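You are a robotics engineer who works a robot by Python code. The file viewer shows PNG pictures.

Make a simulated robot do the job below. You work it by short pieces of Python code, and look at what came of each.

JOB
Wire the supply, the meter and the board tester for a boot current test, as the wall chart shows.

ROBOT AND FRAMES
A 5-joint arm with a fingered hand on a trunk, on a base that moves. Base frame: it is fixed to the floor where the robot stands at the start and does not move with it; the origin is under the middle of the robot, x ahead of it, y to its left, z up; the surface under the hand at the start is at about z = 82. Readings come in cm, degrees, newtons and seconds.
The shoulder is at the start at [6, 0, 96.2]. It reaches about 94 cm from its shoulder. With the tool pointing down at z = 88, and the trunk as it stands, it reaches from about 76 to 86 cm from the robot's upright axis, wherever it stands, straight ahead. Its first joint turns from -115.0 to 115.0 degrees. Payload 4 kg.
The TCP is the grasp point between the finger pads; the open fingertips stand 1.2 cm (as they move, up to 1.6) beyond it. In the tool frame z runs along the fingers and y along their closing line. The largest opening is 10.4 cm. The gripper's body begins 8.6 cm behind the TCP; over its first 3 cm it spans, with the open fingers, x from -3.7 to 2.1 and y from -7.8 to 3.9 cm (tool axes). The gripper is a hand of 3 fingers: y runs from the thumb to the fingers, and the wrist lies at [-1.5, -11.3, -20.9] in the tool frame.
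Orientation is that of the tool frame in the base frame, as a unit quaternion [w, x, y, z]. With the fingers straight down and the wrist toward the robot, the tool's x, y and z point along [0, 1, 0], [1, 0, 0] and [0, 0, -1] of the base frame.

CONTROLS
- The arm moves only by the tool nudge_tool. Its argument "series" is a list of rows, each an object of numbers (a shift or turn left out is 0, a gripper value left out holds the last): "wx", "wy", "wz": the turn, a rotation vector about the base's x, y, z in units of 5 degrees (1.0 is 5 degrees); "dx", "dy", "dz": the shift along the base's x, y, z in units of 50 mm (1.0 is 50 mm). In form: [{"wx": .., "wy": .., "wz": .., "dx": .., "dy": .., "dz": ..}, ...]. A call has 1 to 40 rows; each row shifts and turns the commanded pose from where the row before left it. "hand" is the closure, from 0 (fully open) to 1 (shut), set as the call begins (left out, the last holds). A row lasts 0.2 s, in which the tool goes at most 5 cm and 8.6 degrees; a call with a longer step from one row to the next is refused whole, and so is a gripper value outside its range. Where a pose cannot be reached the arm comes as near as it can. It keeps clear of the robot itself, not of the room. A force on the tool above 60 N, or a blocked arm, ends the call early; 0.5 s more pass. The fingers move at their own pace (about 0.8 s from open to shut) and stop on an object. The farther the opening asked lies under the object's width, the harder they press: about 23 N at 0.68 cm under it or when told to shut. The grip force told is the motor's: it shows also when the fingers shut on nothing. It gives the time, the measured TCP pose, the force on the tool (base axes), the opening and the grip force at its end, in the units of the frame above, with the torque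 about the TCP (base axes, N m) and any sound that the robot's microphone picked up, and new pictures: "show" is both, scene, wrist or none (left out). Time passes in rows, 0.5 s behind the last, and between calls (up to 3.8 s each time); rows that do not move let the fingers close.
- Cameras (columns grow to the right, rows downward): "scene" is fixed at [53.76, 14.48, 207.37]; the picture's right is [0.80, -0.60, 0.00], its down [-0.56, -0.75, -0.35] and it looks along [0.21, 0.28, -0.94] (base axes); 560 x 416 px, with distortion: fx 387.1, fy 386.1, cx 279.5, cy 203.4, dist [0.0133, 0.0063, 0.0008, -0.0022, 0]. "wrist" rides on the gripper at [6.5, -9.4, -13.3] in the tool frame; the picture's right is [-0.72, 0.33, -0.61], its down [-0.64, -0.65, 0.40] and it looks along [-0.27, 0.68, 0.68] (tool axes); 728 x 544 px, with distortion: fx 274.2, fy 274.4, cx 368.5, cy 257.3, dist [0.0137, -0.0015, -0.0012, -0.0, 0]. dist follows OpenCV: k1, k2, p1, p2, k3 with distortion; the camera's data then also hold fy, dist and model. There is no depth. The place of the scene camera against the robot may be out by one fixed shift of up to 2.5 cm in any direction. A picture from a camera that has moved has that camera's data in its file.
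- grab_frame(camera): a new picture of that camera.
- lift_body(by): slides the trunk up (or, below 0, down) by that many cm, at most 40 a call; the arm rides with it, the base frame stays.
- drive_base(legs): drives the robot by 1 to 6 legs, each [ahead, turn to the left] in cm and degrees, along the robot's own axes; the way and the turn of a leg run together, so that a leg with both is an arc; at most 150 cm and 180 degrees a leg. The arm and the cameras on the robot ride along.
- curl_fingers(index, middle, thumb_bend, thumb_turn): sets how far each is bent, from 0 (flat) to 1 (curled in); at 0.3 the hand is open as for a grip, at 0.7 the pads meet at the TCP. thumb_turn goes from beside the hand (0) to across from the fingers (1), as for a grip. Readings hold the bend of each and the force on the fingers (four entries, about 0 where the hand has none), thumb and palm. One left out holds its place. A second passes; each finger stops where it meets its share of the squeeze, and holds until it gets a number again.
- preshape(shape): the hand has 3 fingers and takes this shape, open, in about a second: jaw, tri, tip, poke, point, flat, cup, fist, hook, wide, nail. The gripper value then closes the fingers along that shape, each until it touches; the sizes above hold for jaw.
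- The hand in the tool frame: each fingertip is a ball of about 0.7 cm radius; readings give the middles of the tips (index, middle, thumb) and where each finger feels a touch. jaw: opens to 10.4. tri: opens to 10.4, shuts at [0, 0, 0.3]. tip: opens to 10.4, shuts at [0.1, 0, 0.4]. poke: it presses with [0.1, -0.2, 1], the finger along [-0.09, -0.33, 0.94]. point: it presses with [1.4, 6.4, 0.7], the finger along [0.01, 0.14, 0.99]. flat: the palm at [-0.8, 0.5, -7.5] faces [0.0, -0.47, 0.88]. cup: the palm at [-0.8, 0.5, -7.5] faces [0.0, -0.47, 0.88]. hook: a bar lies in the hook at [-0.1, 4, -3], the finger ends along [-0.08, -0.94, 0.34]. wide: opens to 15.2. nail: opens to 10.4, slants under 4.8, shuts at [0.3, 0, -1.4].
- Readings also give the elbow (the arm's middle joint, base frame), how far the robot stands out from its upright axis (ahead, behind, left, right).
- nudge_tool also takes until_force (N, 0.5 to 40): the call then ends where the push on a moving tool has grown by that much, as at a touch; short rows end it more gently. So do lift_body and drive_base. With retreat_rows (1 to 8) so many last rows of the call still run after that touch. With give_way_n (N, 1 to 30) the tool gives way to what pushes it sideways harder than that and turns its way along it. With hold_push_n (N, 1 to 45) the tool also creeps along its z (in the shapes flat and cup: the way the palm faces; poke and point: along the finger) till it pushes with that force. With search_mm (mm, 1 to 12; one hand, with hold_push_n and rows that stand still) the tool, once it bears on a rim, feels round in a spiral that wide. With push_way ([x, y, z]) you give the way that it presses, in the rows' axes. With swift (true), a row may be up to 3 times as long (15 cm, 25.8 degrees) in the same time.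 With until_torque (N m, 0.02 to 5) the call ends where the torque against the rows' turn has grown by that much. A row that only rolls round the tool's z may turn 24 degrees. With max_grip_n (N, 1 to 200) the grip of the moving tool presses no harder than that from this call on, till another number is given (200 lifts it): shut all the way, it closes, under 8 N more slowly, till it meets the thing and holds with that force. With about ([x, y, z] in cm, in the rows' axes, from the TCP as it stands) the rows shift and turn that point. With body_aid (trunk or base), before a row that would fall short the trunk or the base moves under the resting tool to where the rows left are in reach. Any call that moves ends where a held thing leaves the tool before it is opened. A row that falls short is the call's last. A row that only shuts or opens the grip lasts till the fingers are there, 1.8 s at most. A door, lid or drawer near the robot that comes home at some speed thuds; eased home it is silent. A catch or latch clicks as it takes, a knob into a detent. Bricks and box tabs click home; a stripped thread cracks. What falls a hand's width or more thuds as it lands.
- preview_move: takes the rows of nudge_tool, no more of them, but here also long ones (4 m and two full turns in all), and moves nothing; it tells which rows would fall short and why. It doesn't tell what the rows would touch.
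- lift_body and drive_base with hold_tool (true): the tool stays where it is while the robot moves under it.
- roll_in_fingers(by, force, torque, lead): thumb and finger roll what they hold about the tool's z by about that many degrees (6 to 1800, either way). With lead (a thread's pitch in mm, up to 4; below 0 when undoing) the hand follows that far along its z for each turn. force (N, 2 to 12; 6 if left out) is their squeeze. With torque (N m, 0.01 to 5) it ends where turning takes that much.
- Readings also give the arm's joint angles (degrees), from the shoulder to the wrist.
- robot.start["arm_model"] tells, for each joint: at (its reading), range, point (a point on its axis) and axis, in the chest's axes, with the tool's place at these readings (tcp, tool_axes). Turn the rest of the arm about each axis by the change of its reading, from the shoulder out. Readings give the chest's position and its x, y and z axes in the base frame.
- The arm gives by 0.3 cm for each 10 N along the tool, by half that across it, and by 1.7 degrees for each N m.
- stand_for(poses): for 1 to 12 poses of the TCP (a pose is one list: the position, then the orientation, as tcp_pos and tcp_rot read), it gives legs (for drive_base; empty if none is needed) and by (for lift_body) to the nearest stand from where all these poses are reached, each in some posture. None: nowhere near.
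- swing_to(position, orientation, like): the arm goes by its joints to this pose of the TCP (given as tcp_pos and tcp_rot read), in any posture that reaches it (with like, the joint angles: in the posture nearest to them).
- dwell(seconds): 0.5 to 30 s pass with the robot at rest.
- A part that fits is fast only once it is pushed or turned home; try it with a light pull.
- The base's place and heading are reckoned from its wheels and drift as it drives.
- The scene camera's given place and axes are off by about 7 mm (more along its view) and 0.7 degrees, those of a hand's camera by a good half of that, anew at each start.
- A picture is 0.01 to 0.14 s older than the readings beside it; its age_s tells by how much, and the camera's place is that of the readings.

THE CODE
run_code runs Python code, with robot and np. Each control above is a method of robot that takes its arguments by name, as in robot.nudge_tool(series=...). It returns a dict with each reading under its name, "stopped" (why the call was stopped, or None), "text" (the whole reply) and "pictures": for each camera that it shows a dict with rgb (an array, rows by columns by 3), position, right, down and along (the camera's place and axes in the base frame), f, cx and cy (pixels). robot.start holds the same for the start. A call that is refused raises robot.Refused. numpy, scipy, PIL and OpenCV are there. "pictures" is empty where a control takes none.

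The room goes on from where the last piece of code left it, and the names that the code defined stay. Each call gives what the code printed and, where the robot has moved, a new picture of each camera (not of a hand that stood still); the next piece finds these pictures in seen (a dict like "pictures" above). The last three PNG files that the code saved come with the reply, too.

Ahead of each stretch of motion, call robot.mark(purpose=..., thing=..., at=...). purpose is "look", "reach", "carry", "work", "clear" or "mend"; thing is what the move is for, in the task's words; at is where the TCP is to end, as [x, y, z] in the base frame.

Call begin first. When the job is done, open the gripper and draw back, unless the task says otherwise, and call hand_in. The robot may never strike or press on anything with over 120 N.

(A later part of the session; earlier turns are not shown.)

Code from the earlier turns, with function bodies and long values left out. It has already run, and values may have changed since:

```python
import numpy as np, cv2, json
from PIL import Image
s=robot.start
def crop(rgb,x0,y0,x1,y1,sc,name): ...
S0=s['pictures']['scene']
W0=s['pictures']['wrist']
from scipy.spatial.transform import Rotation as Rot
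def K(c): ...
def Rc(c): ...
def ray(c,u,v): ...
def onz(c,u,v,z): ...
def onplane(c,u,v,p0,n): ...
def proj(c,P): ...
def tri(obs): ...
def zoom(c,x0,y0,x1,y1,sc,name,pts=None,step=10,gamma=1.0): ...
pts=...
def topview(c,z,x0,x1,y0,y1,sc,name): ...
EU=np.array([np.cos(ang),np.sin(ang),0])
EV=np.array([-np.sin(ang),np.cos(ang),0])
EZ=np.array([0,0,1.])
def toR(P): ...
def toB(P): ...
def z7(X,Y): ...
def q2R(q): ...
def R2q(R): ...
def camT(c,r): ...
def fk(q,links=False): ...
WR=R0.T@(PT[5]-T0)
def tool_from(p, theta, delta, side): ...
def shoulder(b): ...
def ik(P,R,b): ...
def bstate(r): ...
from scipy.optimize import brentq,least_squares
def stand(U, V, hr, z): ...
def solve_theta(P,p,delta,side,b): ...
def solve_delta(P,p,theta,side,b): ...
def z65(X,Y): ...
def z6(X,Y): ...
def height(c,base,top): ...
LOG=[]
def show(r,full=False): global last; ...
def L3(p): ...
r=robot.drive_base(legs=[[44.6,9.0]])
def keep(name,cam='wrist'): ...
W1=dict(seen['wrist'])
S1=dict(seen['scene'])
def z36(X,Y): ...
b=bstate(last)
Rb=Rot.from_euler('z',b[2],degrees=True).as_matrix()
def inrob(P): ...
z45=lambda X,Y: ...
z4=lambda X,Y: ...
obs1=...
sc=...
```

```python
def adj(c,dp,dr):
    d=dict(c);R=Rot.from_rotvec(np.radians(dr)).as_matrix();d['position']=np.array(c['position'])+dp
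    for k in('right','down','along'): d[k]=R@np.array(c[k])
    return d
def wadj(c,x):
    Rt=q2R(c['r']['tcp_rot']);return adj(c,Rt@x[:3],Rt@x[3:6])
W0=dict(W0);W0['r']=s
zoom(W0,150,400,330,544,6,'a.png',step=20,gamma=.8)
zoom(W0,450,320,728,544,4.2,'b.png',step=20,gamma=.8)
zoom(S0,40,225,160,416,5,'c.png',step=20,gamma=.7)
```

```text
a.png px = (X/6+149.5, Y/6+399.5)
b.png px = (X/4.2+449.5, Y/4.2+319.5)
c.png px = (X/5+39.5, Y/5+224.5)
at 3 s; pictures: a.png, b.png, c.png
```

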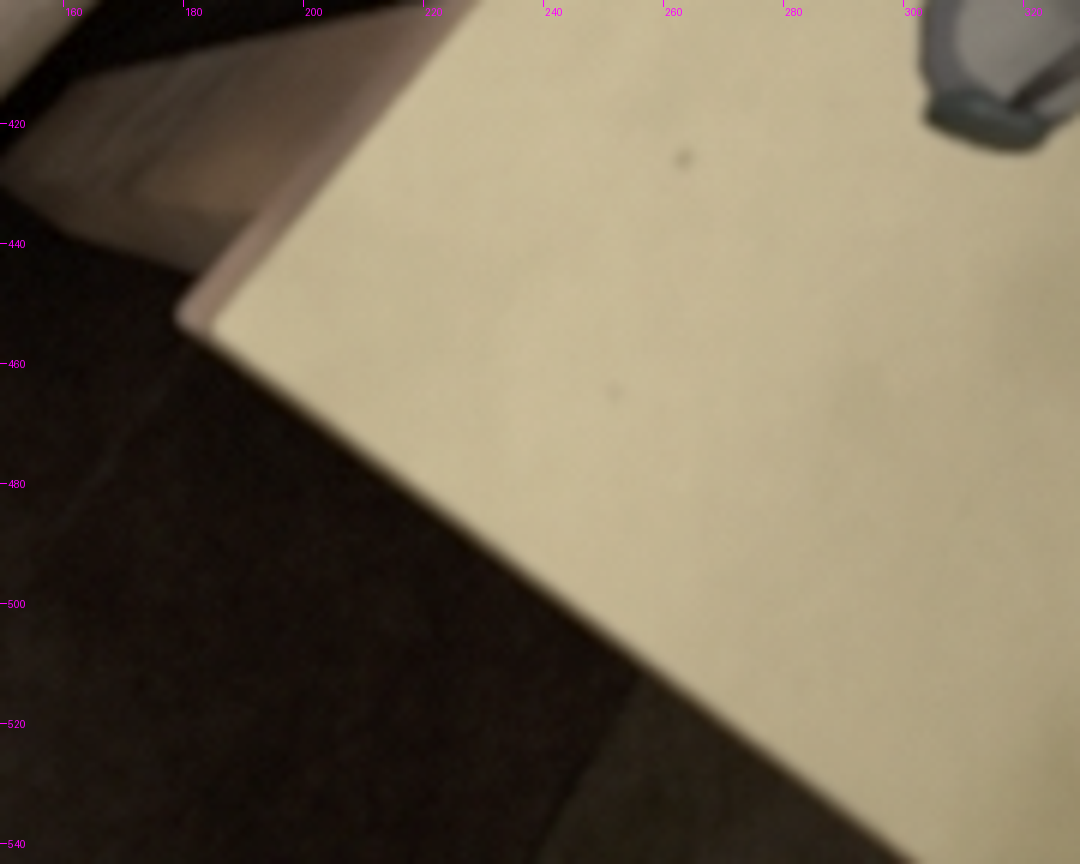

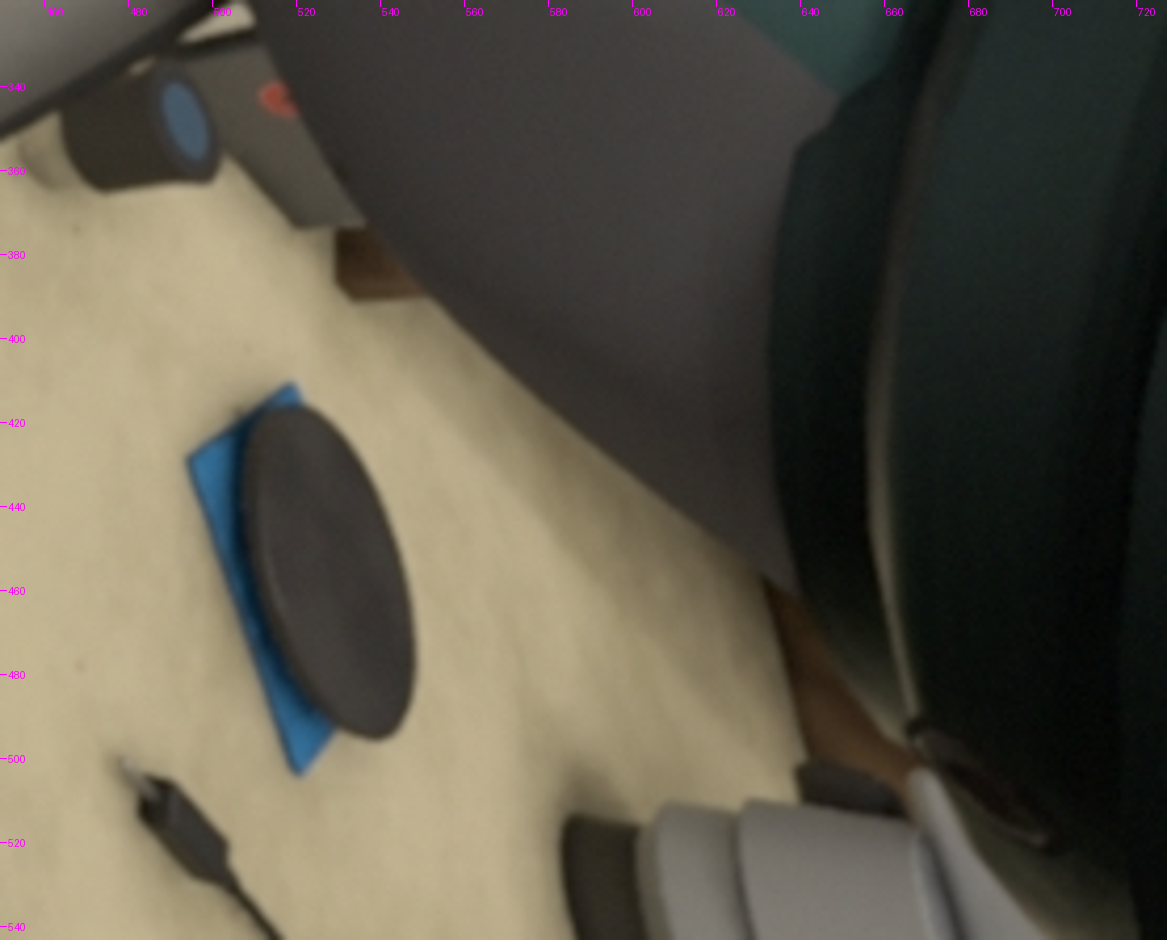

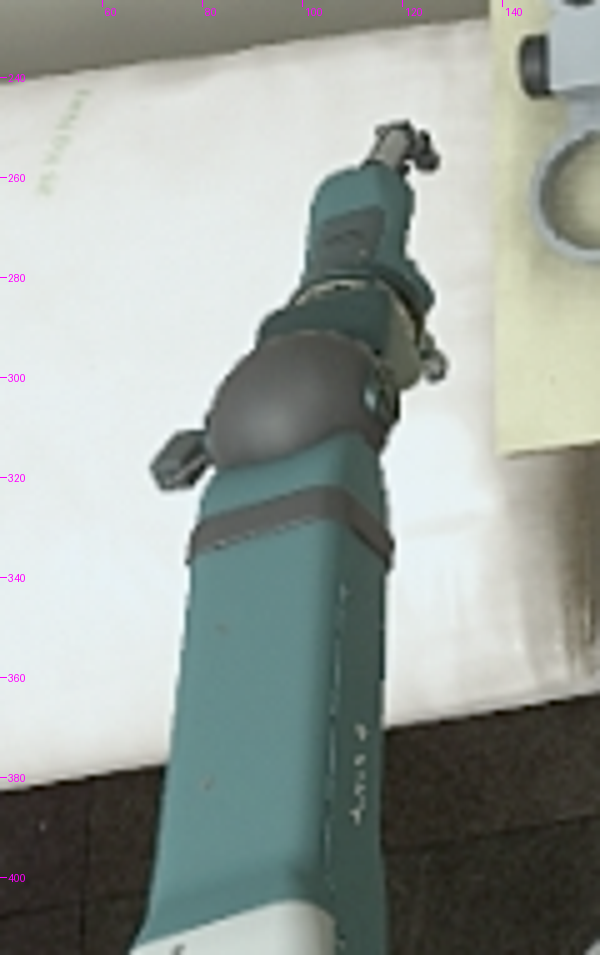

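```python
z42=lambda X,Y:(X/4.2+449.5,Y/4.2+319.5);z5=lambda X,Y:(X/5+39.5,Y/5+224.5);z11=lambda X,Y:(X/11+199.5,Y/11+139.5);z10=lambda X,Y:(X/10+129.5,Y/10+184.5)
OB={ # name: (on table?, obs)
'tblFL':(1,[('S',139.6,315.6),('W0',210/6+149.5,328/6+399.5)]),
'clothL':(.3,[('S',237.3,234.2),('W0',*z42(186,460)),('W1',192,517)]),
'clothT':(.3,[('S',*z11(585,812)),('W0',*z42(292,381)),('W1',315.5,479.5)]),
'clothB':(.3,[('S',258.6,249.2),('W0',*z42(298,777))]),
'eye':(0,[('S',*z10(743,335)),('W0',*z42(186,120)),('W1',*z4(228,556))]),
'tesFR':(1,[('S',*z11(572,598)),('W0',*z42(298,227))]),
'tesFL':(1,[('S',*z11(228,648)),('W1',*z4(642,558))]),
'supFL':(1,[('S',*z10(128,248)),('W1',*z45(550,262))]),
'supFR':(1,[('S',*z10(478,199)),('W1',*z45(932,730))]),
'collar':(0,[('S',*z10(262,363)),('W1',*z45(250,343))]),
'legR':(1,[('S',*z11(705,598)),('W0',*z42(352,300)),('W1',*z4(980,1018))]),
'metTR':(0,[('S',*z7(675,360)),('W1',*z4(880,358))]),
'metTL':(0,[('S',*z7(407,397)),('W1',*z45(1140,402))]),
'blkAtip':(0,[('S',232.5,264),('W0',*z42(122,758))]),
}
for k in obs1: OB[k]=(0,[('S',*z7(*sc[k])),('W1',*obs1[k])])
OB['tP'][1].append(('W0',*z42(284,101)))
k0=ik(s['tcp_pos'],q2R(s['tcp_rot']),bstate(s));k1=ik(W1['r']['tcp_pos'],q2R(W1['r']['tcp_rot']),bstate(W1['r']))
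def tipsB(r): return [np.array(r['tcp_pos'])+q2R(r['tcp_rot'])@np.array(t) for t in r['fingertips']]
names=list(OB)
def cams(x):
    S=adj(S0,x[0:3],x[3:6]);A=wadj(W0,x[6:12]);B=wadj(W1,x[6:12])
    Rz=Rot.from_euler('z',x[14],degrees=True).as_matrix();c=np.array([45.5,3.4,0])
    od=lambda P:Rz@(np.array(P)-c)+c+np.array([x[12],x[13],0])
    B=adj(B,od(B['position'])-B['position'],[0,0,x[14]])
    return {'S':S,'W0':A,'W1':B},od
def res(x):
    C,od=cams(x);r=[x[0:3]/1.5,x[3:6]/.5,x[6:9]/.3,x[9:12]/.3,x[12:14]/.7,[x[14]/.5],[(x[15]-82)/1.]]
    for i,n in enumerate(names):
        P=x[16+3*i:19+3*i];t,ob=OB[n]
        for c,u,v in ob: r.append((proj(C[c],P)[0]-[u,v])/(.6 if c=='S' else 1.5))
        if t: r.append([(P[2]-x[15]-(0 if t==1 else .3))/(.05 if t==1 else .3)])
    for P,uv,sg in[(k0['wrist'],z5(302,402),1.),(tipsB(s)[2],z5(433,368),1.),(tipsB(s)[1],z5(428,158),1.),(od(k1['wrist']),z36(404,152),1.),(od(W1['r']['elbow']),z36(608,622),1.5)]:
        r.append((proj(C['S'],P)[0]-uv)/sg)
    return np.concatenate([np.ravel(a) for a in r])
x0=np.concatenate([np.zeros(15),[82]]+[onz(S0,*OB[n][1][0][1:],83) for n in names])
sol=least_squares(res,x0,loss='soft_l1');x=sol.x
print(sol.cost,x[:16]);print(np.round(res(x)[16:],1))
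for i,n in enumerate(names): print(n,toR(x[16+3*i:19+3*i]))
CC,od=cams(x);SC=CC['S'];ZT=x[15]
```

```text
8.497102630858063 [-1.92  0.52 -0.74  0.8   0.41  0.34 -0.12 -0.17  0.15  0.03 -0.14  0.03 -0.7   0.4   0.19 82.01]
[-0.5 -0.2  0.1  0.2 -0.1 -0.2  0.7  0.3 -0.1  0.2 -0.  -0.3  0.1  0.4  0.3  0.3  0.1 -0.3 -0.1  0.  -0.1 -0.1  0.1  0.1  0.  -0.3 -0.  -0.2 -0.1
  0.2 -0.  -0.1 -0.1  0.1  0.   0.6 -0.3 -0.4 -0.2  0.  -0.3 -0.  -0.   0.2  0.   0.4 -0.5 -0.3 -0.1 -0.   0.1  0.2  0.1 -0.1  0.2 -0.2  0.   0.2
 -0.2 -0.1  0.  -0.5 -0.3  0.   0.3  0.  -0.1 -0.  -0.  -0.1 -0.2 -0.1  0.2 -0.   0.2  0.1 -0.  -0.   0.   0.  -0.  -0.   0.1  0.  -0.  -0.1  0.1
  0.1  0.  -0.1  0.   0.   0.1  0.   0.   0.  -0.   0.2  0.1 -0.1  0.1  0.1 -0.5  0.6  1.3 -0.2 -1.4 -0.   0.3 -0.4  1.4  0.3 -1.4]
tblFL [-5.07 54.62 82.01]
clothL [27.57 76.17 82.23]
clothT [33.57 82.82 82.27]
clothB [34.07 70.17 82.35]
eye [17.92 81.64 87.85]
tesFR [33.97 90.23 82.01]
tesFL [23.17 90.13 82.01]
supFL [-3.8  89.95 82.01]
supFR [ 8.3  90.09 82.01]
collar [ 2.46 82.82 87.84]
legR [38.18 89.63 82.01]
metTR [21.89 89.76 94.14]
metTL [ 9.97 89.51 94.42]
blkAtip [25.13 66.43 82.72]
sM [-1.43 89.77 86.26]
sE [ 2.52 89.65 86.5 ]
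sP [ 6.3  89.65 86.5 ]
mA [11.81 90.14 85.7 ]
mC [15.78 89.89 86.12]
mV [19.61 89.87 86.2 ]
tP [26.08 89.88 86.12]
at 3 s; pictures: none, as the robot has not moved
```

```python
SCtrue=SC
# scene camera in the present odometry frame
Rz=Rot.from_euler('z',-x[14],degrees=True).as_matrix();c_=np.array([45.5,3.4,0])
pn=Rz@(SC['position']-c_-np.array([x[12],x[13],0]))+c_
SC=adj(SC,pn-SC['position'],[0,0,-x[14]]);WX=x[6:12].copy()
for k,(u,v) in pts.items(): print(k,toR(onz(SC,u,v,ZT+(.8 if k[:3] in('blk','yel','red') else 0))))
print('post',height(SC,z65(698,425),z65(820,270)))
print('eye2',height(SC,z65(462,443),z65(478,416)))
print('head',[toR(onz(SC,*z65(*p),z)) for p,z in[((150,510),87),((320,365),97),((345,495),97),((120,380),93),((200,615),90)]])
print('plate',[toR(onz(SC,*z65(*p),ZT+2)) for p in[(900,115),(950,540),(1095,155)]],toR(onz(SC,484,158,ZT+2)))
lr=toB([0,90,0])
print('shelf',[toR(onplane(SC,*z6(*p),lr,EV)) for p in[(120,790),(972,675),(155,762),(950,655)]])
for z in (115,120,125): print(z,toR(onz(SC,*z6(72,205),z)),toR(onz(SC,*z6(1020,80),z)))
print('table legs',[toR(onz(SC,*z36(*p),0)) for p in[(350,622),(810,552),(803,533),(872,553),(905,603),(945,812)]],'handles',[toR(onz(SC,*z36(900,705),z)) for z in(10,20)],[toR(onz(SC,*z36(995,705),z)) for z in(50,60)])
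for z in (70,78,84,90):
    print('trunk',z,[inrob(onz(SC,*z36(*p),z))[:2] for p in[(447,735),(522,655),(800,780),(855,880),(815,950)]])
for z in (10,20,30,40):
    print('base',z,[float(np.round(np.hypot(*inrob(onz(SC,*z36(*p),z))[:2]),1)) for p in[(875,835),(838,705),(750,628),(700,615),(520,640),(445,718),(862,940)]])
print('shoulder',toR(shoulder(b)),'base',toR([b[0],b[1],0]))
W1c=wadj(W1,WX)
print('collar',[toR(onz(W1c,*z45(*p),87.8))[:2] for p in[(250,345),(510,400),(440,290),(440,478)]],'eye',[toR(onz(W1c,*z4(*p),87.8))[:2] for p in[(225,557),(368,545),(72,580)]])
```

```text
tblFL [-4.11 54.73 82.01]
tblFR [73.15 54.75 82.01]
tblBL [-4.35 90.78 82.01]
corner [126.35 109.23  82.01]
tbl2_a [74.52 61.77 82.01]
tbl2_b [73.8  16.05 82.01]
seamR [125.5   61.51  82.01]
supFL [-2.83 90.18 82.01]
supFR [ 9.13 90.25 82.01]
metFL [10.33 90.07 82.01]
metFR [22.95 90.25 82.01]
tesFL [23.64 90.15 82.01]
tesFR [34.81 90.18 82.01]
blkA_tip [26.09 66.39 82.81]
blkA_f [27.7  66.32 82.81]
blkA_b [30.44 66.08 82.81]
blkB_f [27.73 58.87 82.81]
blkB_b [30.39 58.48 82.81]
yelA_f [58.51 65.95 82.81]
yelA_b [55.74 66.19 82.81]
yelA_tip [59.98 65.83 82.81]
yelB_f [58.65 58.23 82.81]
yelB_b [55.76 58.43 82.81]
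redA_f [ 99.02 105.96  82.81]
redA_b [101.96 105.72  82.81]
redB_f [98.51 98.75 82.81]
redB_b [101.37  98.44  82.81]
redloop [124.13  99.54  82.81]
eye [18.57 82.59 82.01]
backwall [ 92.93 109.78  82.01]
backwall2 [ 29.37 109.58  82.01]
post (array([83.83, 78.78, 82.01]), array([ 83.91,  78.7 , 102.14]))
eye2 (array([71.35, 79.61, 82.01]), array([71.41, 79.56, 86.12]))
head [array([53.85, 76.73, 87.  ]), array([61.74, 79.41, 97.  ]), array([61.61, 72.9 , 97.  ]), array([52.83, 81.58, 93.  ]), array([54.94, 70.15, 90.  ])]
plate [array([98.4 , 94.08, 84.01]), array([94.17, 70.15, 84.01]), array([108.03,  90.17,  84.01])] [117.62  90.84  84.01]
shelf [array([36.82, 90.  , 92.68]), array([83.67, 90.  , 92.54]), array([38.89, 90.  , 95.6 ]), array([81.67, 90.  , 95.47])]
115 [ 38.69 110.67 115.  ] [ 85.21 110.95 115.  ]
120 [ 38.72 106.71 120.  ] [ 82.7  106.97 120.  ]
125 [ 38.74 102.74 125.  ] [ 80.18 102.99 125.  ]
table legs [array([ 1.4 , 57.29,  0.  ]), array([67.8 , 57.34,  0.  ]), array([67.32, 60.12,  0.  ]), array([76.6 , 55.92,  0.  ]), array([79.79, 48.47,  0.  ]), array([79.23, 21.19,  0.  ])] handles [array([74.36, 35.4 , 10.  ]), array([72.57, 35.54, 20.  ])] [array([77.04, 34.54, 50.  ]), array([74.62, 34.76, 60.  ])]
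trunk 70 [array([-3.74, 21.62]), array([ 5.85, 21.7 ]), array([15.97, -3.87]), array([ 13.34, -12.68]), array([  6.82, -13.77])]
trunk 78 [array([-3.01, 20.94]), array([ 6.02, 21.02]), array([15.55, -3.05]), array([ 13.07, -11.34]), array([  6.93, -12.38])]
trunk 84 [array([-2.46, 20.44]), array([ 6.15, 20.51]), array([15.23, -2.43]), array([ 12.87, -10.34]), array([  7.02, -11.33])]
trunk 90 [array([-1.92, 19.93]), array([ 6.28, 20.01]), array([14.92, -1.82]), array([12.67, -9.34]), array([  7.1 , -10.28])]
base 10 [29.8, 30.4, 29.4, 28.3, 28.9, 29.5, 29.8]
base 20 [28.3, 29.2, 28.5, 27.5, 28.0, 28.4, 27.9]
base 30 [26.7, 27.9, 27.5, 26.7, 27.2, 27.3, 26.1]
base 40 [25.2, 26.7, 26.6, 25.9, 26.3, 26.2, 24.3]
shoulder [43.07 28.32 96.19] base [38.3  24.69  0.  ]
collar [array([ 3.46, 82.91]), array([ 4.73, 85.21]), array([ 2.73, 85.45]), array([ 5.87, 83.72])] eye [array([18.88, 81.68]), array([20.06, 83.43]), array([17.93, 79.99])]
at 3 s; pictures: none, as the robot has not moved
```

```python
RZ0=fk([0,0,0,0,0,0,0])[1]
def pose_from(P,pit,q7,b):
    R1=Rot.from_euler('y',pit,degrees=True).as_matrix()@Rot.from_euler('z',q7,degrees=True).as_matrix()@RZ0
    l=-(R1@WR)[1];d=np.array(P)-shoulder(b)
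    ps=np.arctan2(d[1],d[0])-np.arcsin(l/np.hypot(d[0],d[1]))
    return Rot.from_euler('z',ps).as_matrix()@R1
def params(P,R,b):
    q=ik(P,R,b)['q'];return np.array([*P,q[1]+q[3]+q[5],q[6]])
from scipy.interpolate import PchipInterpolator,CubicSpline
def cur(): return np.array(last['tcp_pos']),q2R(last['tcp_rot']),bstate(last)
def plan(way,v=3.0,w=6.0,check=True,ramp=2):
    # way: list of 5-vectors (base xyz, pitch, roll)
    P0,R0_,b=cur();W=np.array([params(P0,R0_,b)]+[np.array(a,float) for a in way])
    seg=[max(np.linalg.norm(d[:3])/v,np.hypot(d[3],d[4])/w,1e-3) for d in np.diff(W,axis=0)]
    t=np.r_[0,np.cumsum(seg)];f=PchipInterpolator(t,W) if len(W)>2 else (lambda u:W[0]+(W[1]-W[0])*(np.array(u)[...,None]/t[-1]))
    u=np.linspace(0,t[-1],400);X=f(u);Rs=[pose_from(a[:3],a[3],a[4],b) for a in X]
    ds=[max(np.linalg.norm(X[i+1,:3]-X[i,:3])/v,np.degrees(Rot.from_matrix(Rs[i+1]@Rs[i].T).magnitude())/w,1e-9) for i in range(399)]
    S=np.r_[0,np.cumsum(ds)];n=max(1,int(np.ceil(S[-1]))+ramp)
    wt=np.array([min(1,(i+1)/(ramp+1),(n-i)/(ramp+1)) for i in range(n)]);ss=np.cumsum(wt)/wt.sum()*S[-1]
    X=f(np.interp(ss,S,u));rows=[];Pp,Rp=P0,pose_from(W[0,:3],W[0,3],W[0,4],b);Q=[]
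    for a in X:
        R=pose_from(a[:3],a[3],a[4],b);d=(a[:3]-Pp)/5;rv=np.degrees(Rot.from_matrix(R@Rp.T).as_rotvec())/5
        rows.append({k:round(float(z),4) for k,z in zip(('dx','dy','dz','wx','wy','wz'),[*d,*rv])});Pp,Rp=a[:3],R
        k=ik(a[:3],R,b);Q.append([*k['q'],k['D']])
    Q=np.array(Q)
    if check: print('rows',len(rows),'qmin',Q.min(0),'qmax',Q.max(0))
    return rows
def P5(UVZ,R): 
    return params(toB(UVZ),R,cur()[2])
def grasp_R(UVZ,pinR,side,delta=0):
    b=cur()[2];p=toB([*pinR[:2],0]);th=solve_theta(toB(UVZ),p,delta,side,b);return tool_from(p,th,delta,side),th
def snap(name):
    c=dict(robot.grab_frame(camera='wrist')['pictures']['wrist']);c['r']=last;globals()[name]=c;return c
G=[56.9,58.35,82.9];R,th=grasp_R(G,[1,-.07],-1);print(th,ik(toB(G),R,cur()[2]))
e=P5([56.9,58.35,88.5],R);a=P5([43,64,94.5],R);a[3:]=.3*params(*cur())[3:]+.7*e[3:]
rows=plan([a,e]);print(robot.preview_move(series=rows)['text'])
```

```text
16.277790756295467 {'q': array([-28.29, -10.68,   0.  , 155.47,   0.  ,  -4.74, -25.89]), 'err': np.float64(5.127981999321837e-15), 'D': np.float64(22.09247739881378), 'wrist': array([ 68.08,  16.69, 103.41]), 'elbow': array([ 49.29,   2.59, 130.24])}
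rows 18 qmin [-68.96 -25.98   0.    91.27   0.     9.43 -25.9   24.5 ] qmax [-28.3   21.29   0.   151.27   0.    30.5   -0.19  53.88]
would fall short: row 11, 12, 13, 14 (row 11: joint 2 at its end (1 is at the shoulder); short by 1.6 cm and 1.0 degrees; the last pose is in reach with the trunk moved by 30.0 cm; with body_aid the robot looks for a place from which the rows are in reach)
fingertips at the last pose, as now bent (base frame): [[80.7, 28.9, 88.1], [82.1, 28.1, 88.4], [74.8, 18.8, 88.3]]
at 3 s; pictures: scene, wrist
```

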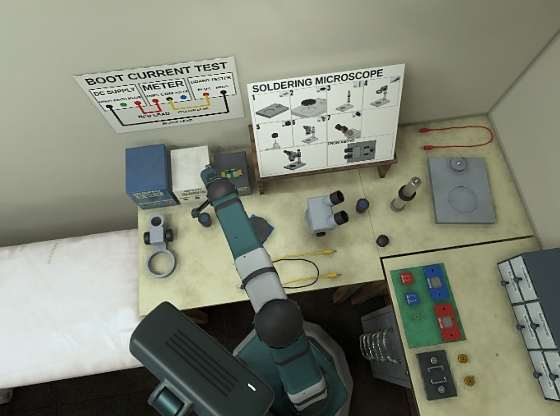

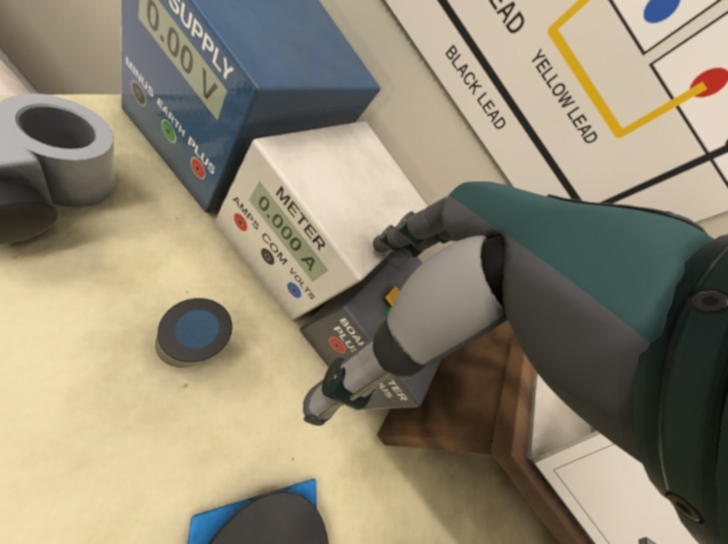

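```python
robot.mark(purpose='reach',thing='yellow lead, front plug',at=L3(toB([56.9,58.35,88.5])))
r=robot.lift_body(by=34,hold_tool=True);show(r)
R,th=grasp_R(G,[1,-.07],-1);print(th,ik(toB(G),R,cur()[2]))
e=P5([56.9,58.35,88.5],R);a=P5([43,64.5,94],R);a[3:]=.3*params(*cur())[3:]+.7*e[3:]
rows=plan([a,e]);print(robot.preview_move(series=rows)['text'])
```

```text
t 8.5 tcpR [23.98 87.71 95.25] F_R [-0.22 -0.23  0.6 ] T [0.02, 0.0, 0.0] w 10.4 grip 0.0 stopped None
  q [-69.2, 57.3, 0.0, 93.8, 0.0, -8.1, 0.4] base [45.57, 3.47, 8.6] chest z 130.17 ff [0.0, 0.0, 0.0, 0.0, 0.0, 0.0] tips [[0.65, 5.81, 0.29], [-1.09, 5.88, 0.45], [0.07, -5.88, 0.16]]
16.17838812361463 {'q': array([-28.4 ,  72.55,   0.  , 134.13,   0.  , -66.59, -25.74]), 'err': np.float64(-1.1970142747985004e-15), 'D': np.float64(33.95129587105112), 'wrist': array([ 68.11,  16.67, 103.42]), 'elbow': array([ 78.17,  24.25, 136.78])}
rows 18 qmin [-68.99  46.33   0.    95.77   0.   -63.43 -25.75  27.4 ] qmax [-28.41  61.6    0.   146.14   0.    -9.    -0.18  52.1 ]
every row is in reach
fingertips at the last pose, as now bent (base frame): [[80.6, 28.8, 88.2], [82.1, 28.0, 88.6], [74.8, 18.7, 88.4]]
at 9 s; pictures: scene, wrist
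```

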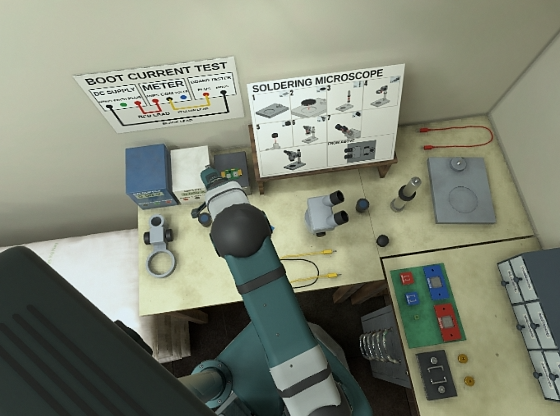

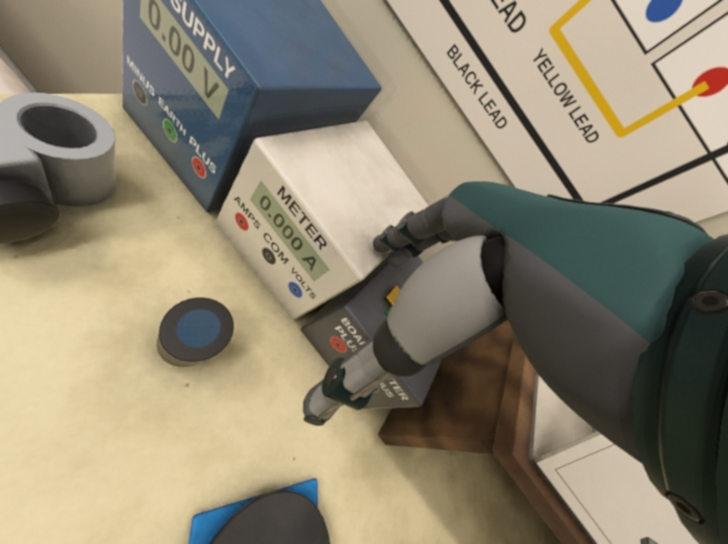

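```python
W2=dict(seen['wrist']);W2['r']=last
r=robot.nudge_tool(series=rows[:7],hand=0.55,show='wrist');show(r)
W3=dict(r['pictures']['wrist']);W3['r']=r
rows=plan([a,e])
r=robot.nudge_tool(series=rows,show='wrist');show(r)
W4=dict(r['pictures']['wrist']);W4['r']=r
Image.fromarray(W3['rgb']).resize((1456,1088),Image.BICUBIC).save('a.png')
zoom(W4,200,200,440,420,5,'b.png',step=20)
for c in (W0,W1,W2,W3,W4):
    t=camT(c,c['r']);print(np.round(t['position'],2),np.round(t['along']*100,2),np.round(t['right']*100,2))
```

```text
t 10.5 tcpR [34.12 73.46 94.94] F_R [-0.22 -0.01 -0.3 ] T [-0.02, 0.03, 0.02] w 4.7 grip 0.0 stopped None
  q [-62.9, 47.0, 0.0, 127.7, 0.0, -32.9, -10.7] base [45.57, 3.47, 8.6] chest z 130.15 ff [0.0, 0.0, 0.0, 0.0, 0.0, 0.0] tips [[0.6, 3.02, 0.39], [-1.07, 3.11, 0.35], [0.03, -3.18, 0.35]]
   joints allow a turn about the tool's z of [0.0, 0.0]
rows 12 qmin [-62.39  45.93   0.   129.29   0.   -63.46 -25.75  27.34] qmax [-28.35  61.57   0.   146.23   0.   -33.95 -10.91  36.5 ]
t 13.4 tcpR [56.71 58.26 88.63] F_R [-0.38  0.7  -0.4 ] T [0.04, 0.02, -0.03] w 4.7 grip 0.0 stopped None
  q [-28.6, 61.6, 0.0, 142.1, 0.0, -63.7, -25.6] base [45.57, 3.47, 8.6] chest z 130.15 ff [0.0, 0.0, 0.0, 0.1, 0.1, 0.0] tips [[0.6, 3.02, 0.39], [-1.07, 3.11, 0.35], [0.03, -3.18, 0.35]]
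   joints allow a turn about the tool's z of [0.0, 0.0]
b.png px = (X/5+199.5, Y/5+199.5)
[  6.4   -9.52 -13.08] [-26.89  68.4   67.81] [-71.96  32.52 -61.34]
[  6.37  -9.61 -13.3 ] [-26.63  68.44  67.87] [-72.05  32.65 -61.19]
[  6.48  -9.64 -13.22] [-26.66  68.72  67.57] [-72.01  32.38 -61.36]
[  6.35  -9.58 -13.14] [-26.86  68.36  67.86] [-71.76  32.79 -61.44]
[  6.32  -9.49 -13.25] [-27.1   68.41  67.72] [-71.94  32.36 -61.47]
at 13 s; pictures: scene, wrist, a.png, b.png
```

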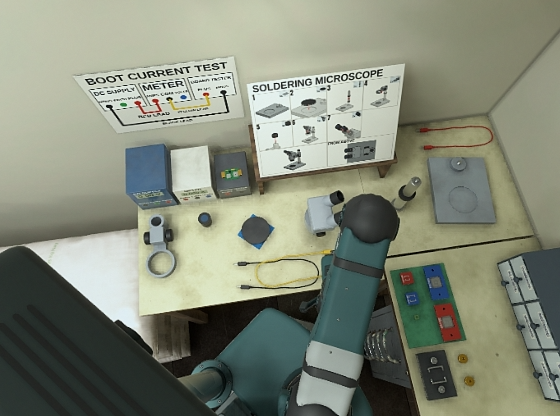

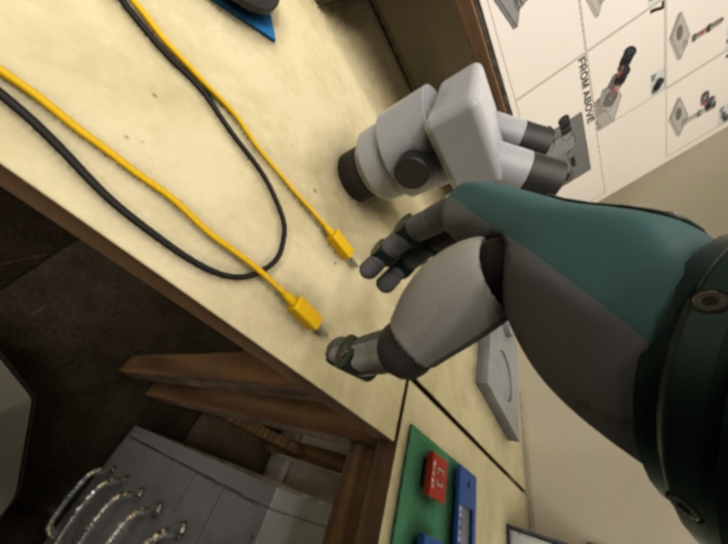

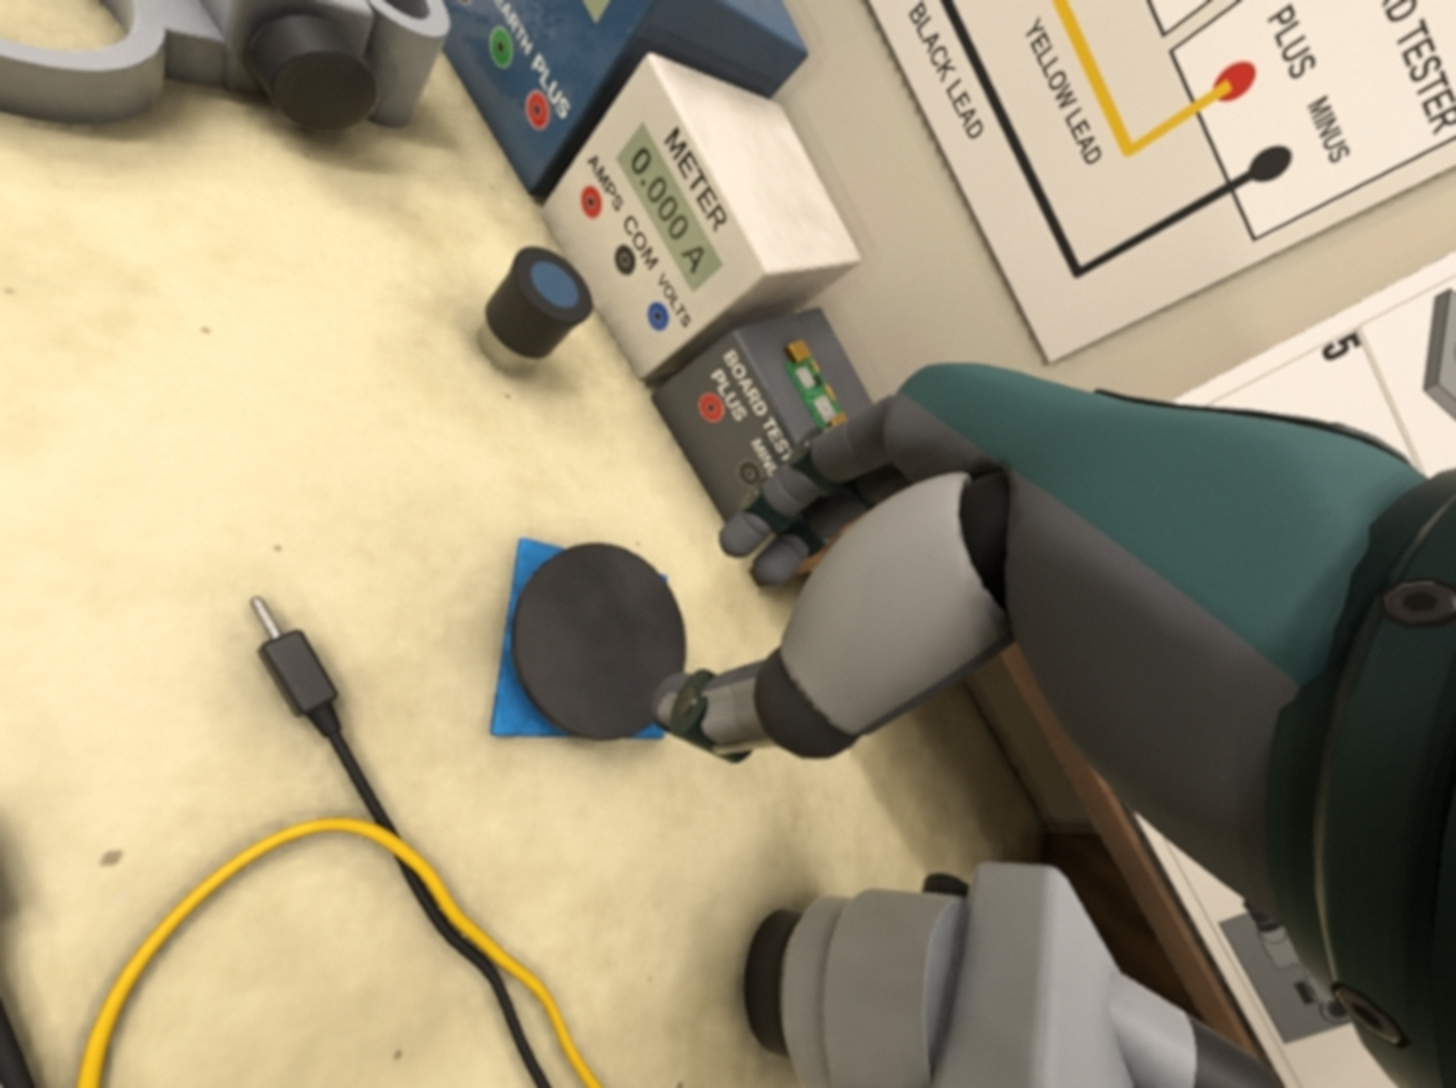

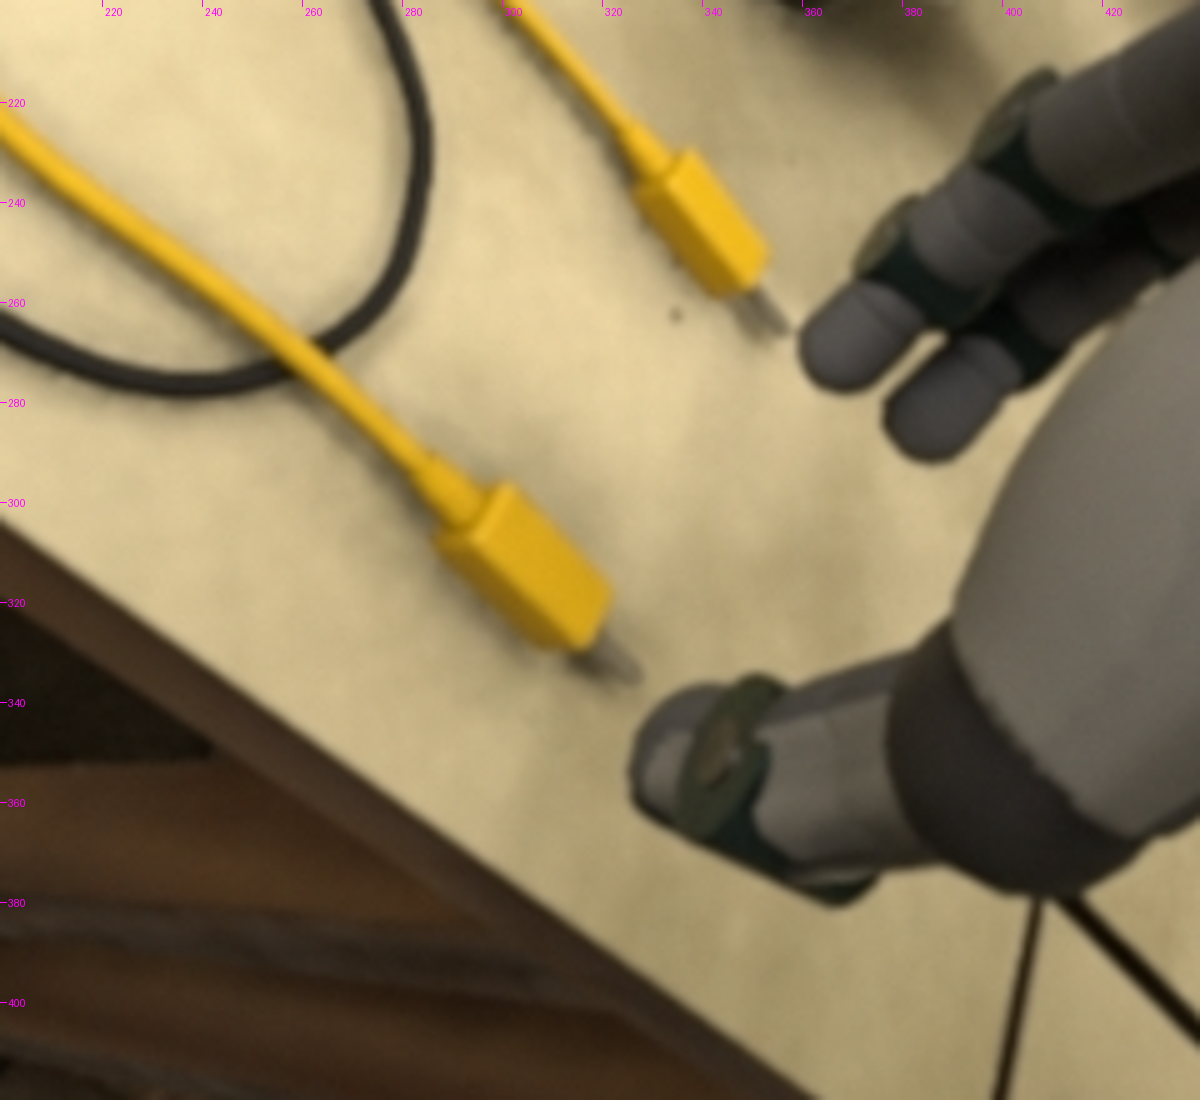

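```python
SOCK={'sM':[-.45,90,86.25],'sE':[3.45,90,86.25],'sP':[7.25,90,86.25],'mA':[12.8,90,86.2],'mC':[16.7,90,86.2],'mV':[20.55,90,86.2],'tP':[27,90,86.2],'tM':[31.7,90,86.2]}
def rect(c,P,h=1.5,sc=40):
    g=np.arange(-h,h,1/sc);A,B=np.meshgrid(g,-g)
    X=toB(P)+A.ravel()[:,None]*EU+B.ravel()[:,None]*EZ
    uv=proj(c,X).astype('float32').reshape(A.shape+(2,))
    return cv2.remap(np.asarray(c['rgb']).astype('uint8'),uv[...,0],uv[...,1],cv2.INTER_CUBIC),A,B
def findsock(c,P,h=1.6,sc=40,rng=.8):
    im,A,B=rect(c,P,h,sc);f=cv2.GaussianBlur(im.astype('float32'),(0,0),1.0)
    gx=cv2.Sobel(f,cv2.CV_32F,1,0);gy=cv2.Sobel(f,cv2.CV_32F,0,1)
    t=np.linspace(0,2*np.pi,48,endpoint=False);cs,sn=np.cos(t),np.sin(t)
    def score(p):
        X=((p[0]+h+p[2]*cs)*sc).astype('float32')[None];Y=((h-p[1]+p[2]*sn)*sc).astype('float32')[None]
        g=cv2.remap(gx,X,Y,cv2.INTER_LINEAR)[0]*cs[:,None]+cv2.remap(gy,X,Y,cv2.INTER_LINEAR)[0]*sn[:,None]
        return np.linalg.norm(g.mean(0))
    best=max(((score((a,b_,r_)),a,b_,r_) for a in np.arange(-rng,rng+.01,.08) for b_ in np.arange(-rng,rng+.01,.08) for r_ in(.62,.7)))
    best=max(((score((a,b_,r_)),a,b_,r_) for a in best[1]+np.arange(-.08,.081,.016) for b_ in best[2]+np.arange(-.08,.081,.016) for r_ in np.arange(.56,.8,.03)))
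    _,a,b_,r_=best;im=im.copy();cv2.circle(im,(int((a+h)*sc),int((h-b_)*sc)),int(r_*sc),(0,255,255),1)
    return proj(c,toB(P)+a*EU+b_*EZ)[0],im,best
OBS=[] # (view name, point name, u, v)
tiles=[]
for vn,ks in [('W1',['sM','sE','sP','mA','mC','mV','tP']),('W2',['sM','sE','sP','mA','mC','mV','tP']),('W3',['sE','sP','mA','mC','mV','tP','tM'])]:
    row=[]
    for k in ks:
        uv,im,bs=findsock(wadj(globals()[vn],WX),SOCK[k]);OBS.append((vn,k,*uv));row.append(im);print(vn,k,uv,np.round(bs,2))
    tiles.append(np.hstack(row))
Image.fromarray(np.vstack(tiles)).save('a.png')
zoom(W4,315,225,425,385,7,'b.png',pts=proj(wadj(W4,WX),tipsB(W4['r'])),gamma=.7)
zoom(W3,110,285,200,380,11,'c.png',gamma=.7)
```

```text
W1 sM [138.18  93.1 ] [55.77 -0.14 -0.19  0.77]
W1 sE [168.2  130.92] [49.83 -0.21 -0.19  0.77]
W1 sP [197.38 167.73] [61.87 -0.16 -0.19  0.77]
W1 mA [240.24 221.9 ] [94.28  0.16 -0.14  0.77]
W1 mC [267.09 256.05] [127.02   0.08  -0.16   0.77]
W1 mV [293.6  289.52] [92.69  0.08 -0.14  0.77]
W1 tP [336.56 344.46] [30.79  0.11 -0.18  0.77]
W2 sM [139.4   92.34] [58.45  0.06  0.1   0.77]
W2 sE [169.47 130.26] [50.85 -0.05  0.1   0.74]
W2 sP [198.42 166.96] [63.06 -0.08  0.08  0.74]
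W2 mA [241.22 221.26] [99.04  0.16  0.11  0.77]
W2 mC [268.57 255.74] [132.77   0.08   0.13   0.77]
W2 mV [294.73 289.11] [97.34 -0.    0.11  0.77]
W2 tP [337.93 344.23] [30.21 -0.03  0.1   0.77]
W3 sE [250.04  23.14] [48.32  0.1  -0.1   0.71]
W3 sP [268.39  54.6 ] [62.96  0.1  -0.1   0.74]
W3 mA [295.23 100.62] [107.5    0.34  -0.05   0.77]
W3 mC [312.05 129.62] [150.11   0.22  -0.06   0.77]
W3 mV [328.58 157.7 ] [112.23   0.18  -0.05   0.77]
W3 tP [355.04 203.34] [37.53  0.11 -0.08  0.77]
W3 tM [374.19 236.22] [36.1   0.21 -0.1   0.74]
b.png px = (X/7+314.5, Y/7+224.5)
c.png px = (X/11+109.5, Y/11+284.5)
at 13 s; pictures: a.png, b.png, c.png
```

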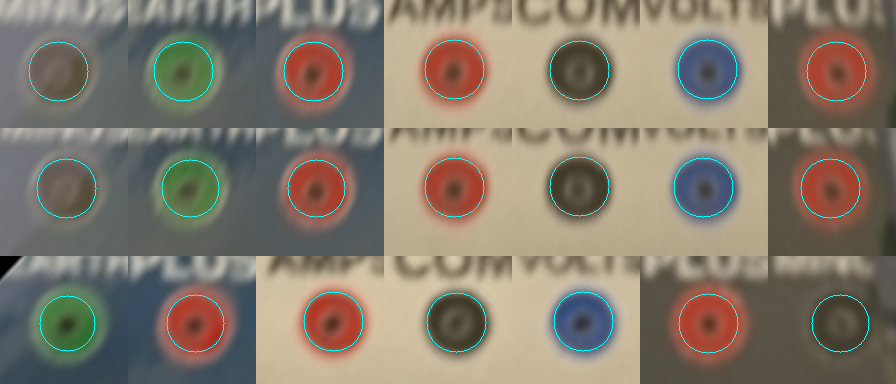

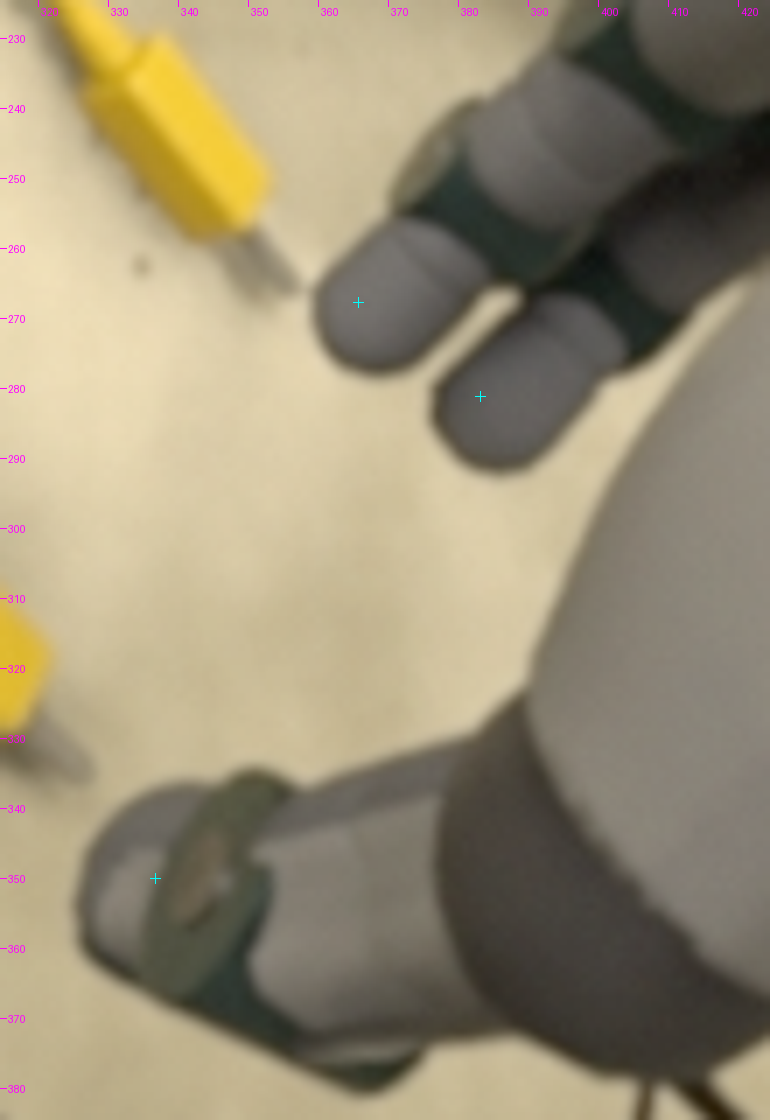

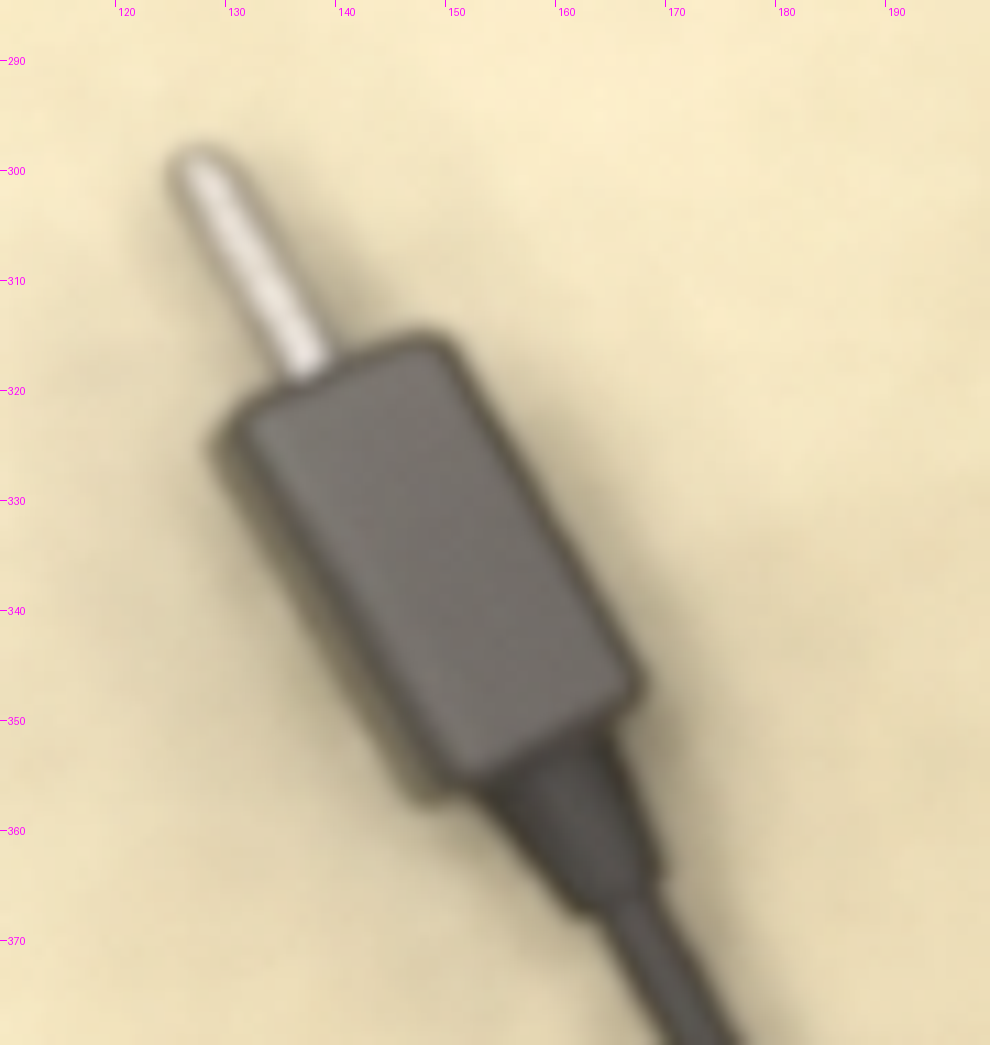

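```python
def fkB(r):
    p,R=fk(r['joint angles']);A=np.array(r['chest axes']).T;return np.array(r['chest position'])+A@p,A@R
VW=[W0,W1,W2,W3,W4]
def mount(VW):
    ps=[];Rs=[]
    for c in VW:
        t=camT(c,c['r']);ps.append(t['position']);Rs.append(Rc(t))
    return np.mean(ps,0),Rot.from_matrix(Rs).mean().as_matrix()
MP,MR=mount(VW);print(MP,MR.T)
def tcp_cam(c):
    R=Rc(c)@MR.T;return np.array(c['position'])-R@MP,R
for c in VW:
    r=c['r'];p1,R1=np.array(r['tcp_pos']),q2R(r['tcp_rot']);p2,R2=fkB(r);p3,R3=tcp_cam(c)
    dv=lambda A,B:np.degrees(Rot.from_matrix(A@B.T).as_rotvec())
    print('fk-read',toR(p2-p1),toR(dv(R2,R1)),'cam-read',toR(p3-p1),toR(dv(R3,R1)),'cam-fk',toR(p3-p2),toR(dv(R3,R2)))
for i in range(3):
    g=robot.grab_frame(camera='wrist')['pictures']['wrist'];print(g['position'],g['along']*100,g['right']*100)
print(W4['position'],W4['along']*100,W4['right']*100, seen['wrist']['position'])
```

```text
[  6.39  -9.57 -13.2 ] [[-0.72  0.33 -0.61]
 [-0.64 -0.65  0.41]
 [-0.27  0.68  0.68]]
fk-read [-0.04  0.    0.  ] [ 0.04  0.02 -0.02] cam-read [-0.01  0.03 -0.13] [-0.04 -0.01 -0.05] cam-fk [ 0.03  0.03 -0.13] [-0.08 -0.03 -0.02]
fk-read [0.05 0.04 0.03] [ 0.07  0.18 -0.  ] cam-read [-0.01 -0.05  0.08] [-0.07  0.1   0.05] cam-fk [-0.06 -0.09  0.05] [-0.15 -0.08  0.05]
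fk-read [ 0.1  -0.09 -0.04] [0.19 0.21 0.01] cam-read [-0.11 -0.05  0.05] [0.17 0.14 0.05] cam-fk [-0.22  0.04  0.09] [-0.02 -0.07  0.04]
fk-read [ 0.14 -0.07 -0.16] [ 0.02 -0.1   0.23] cam-read [ 0.06 -0.01 -0.06] [-0.09 -0.16  0.08] cam-fk [-0.08  0.06  0.11] [-0.11 -0.06 -0.15]
fk-read [ 0.13  0.01 -0.09] [ 0.06  0.03 -0.1 ] cam-read [0.09 0.06 0.09] [ 0.04 -0.08 -0.13] cam-fk [-0.04  0.05  0.18] [-0.02 -0.11 -0.03]
[64.38 21.13 99.59] [ 74.7   33.48 -57.44] [61.19 -0.83 79.09]
[64.38 21.13 99.59] [ 74.7   33.48 -57.44] [61.19 -0.83 79.09]
[64.38 21.13 99.59] [ 74.7   33.48 -57.44] [61.19 -0.83 79.09]
[64.38 21.13 99.59] [ 74.7   33.48 -57.44] [61.19 -0.83 79.09] [64.38 21.13 99.59]
at 13 s; pictures: none, as the robot has not moved
```

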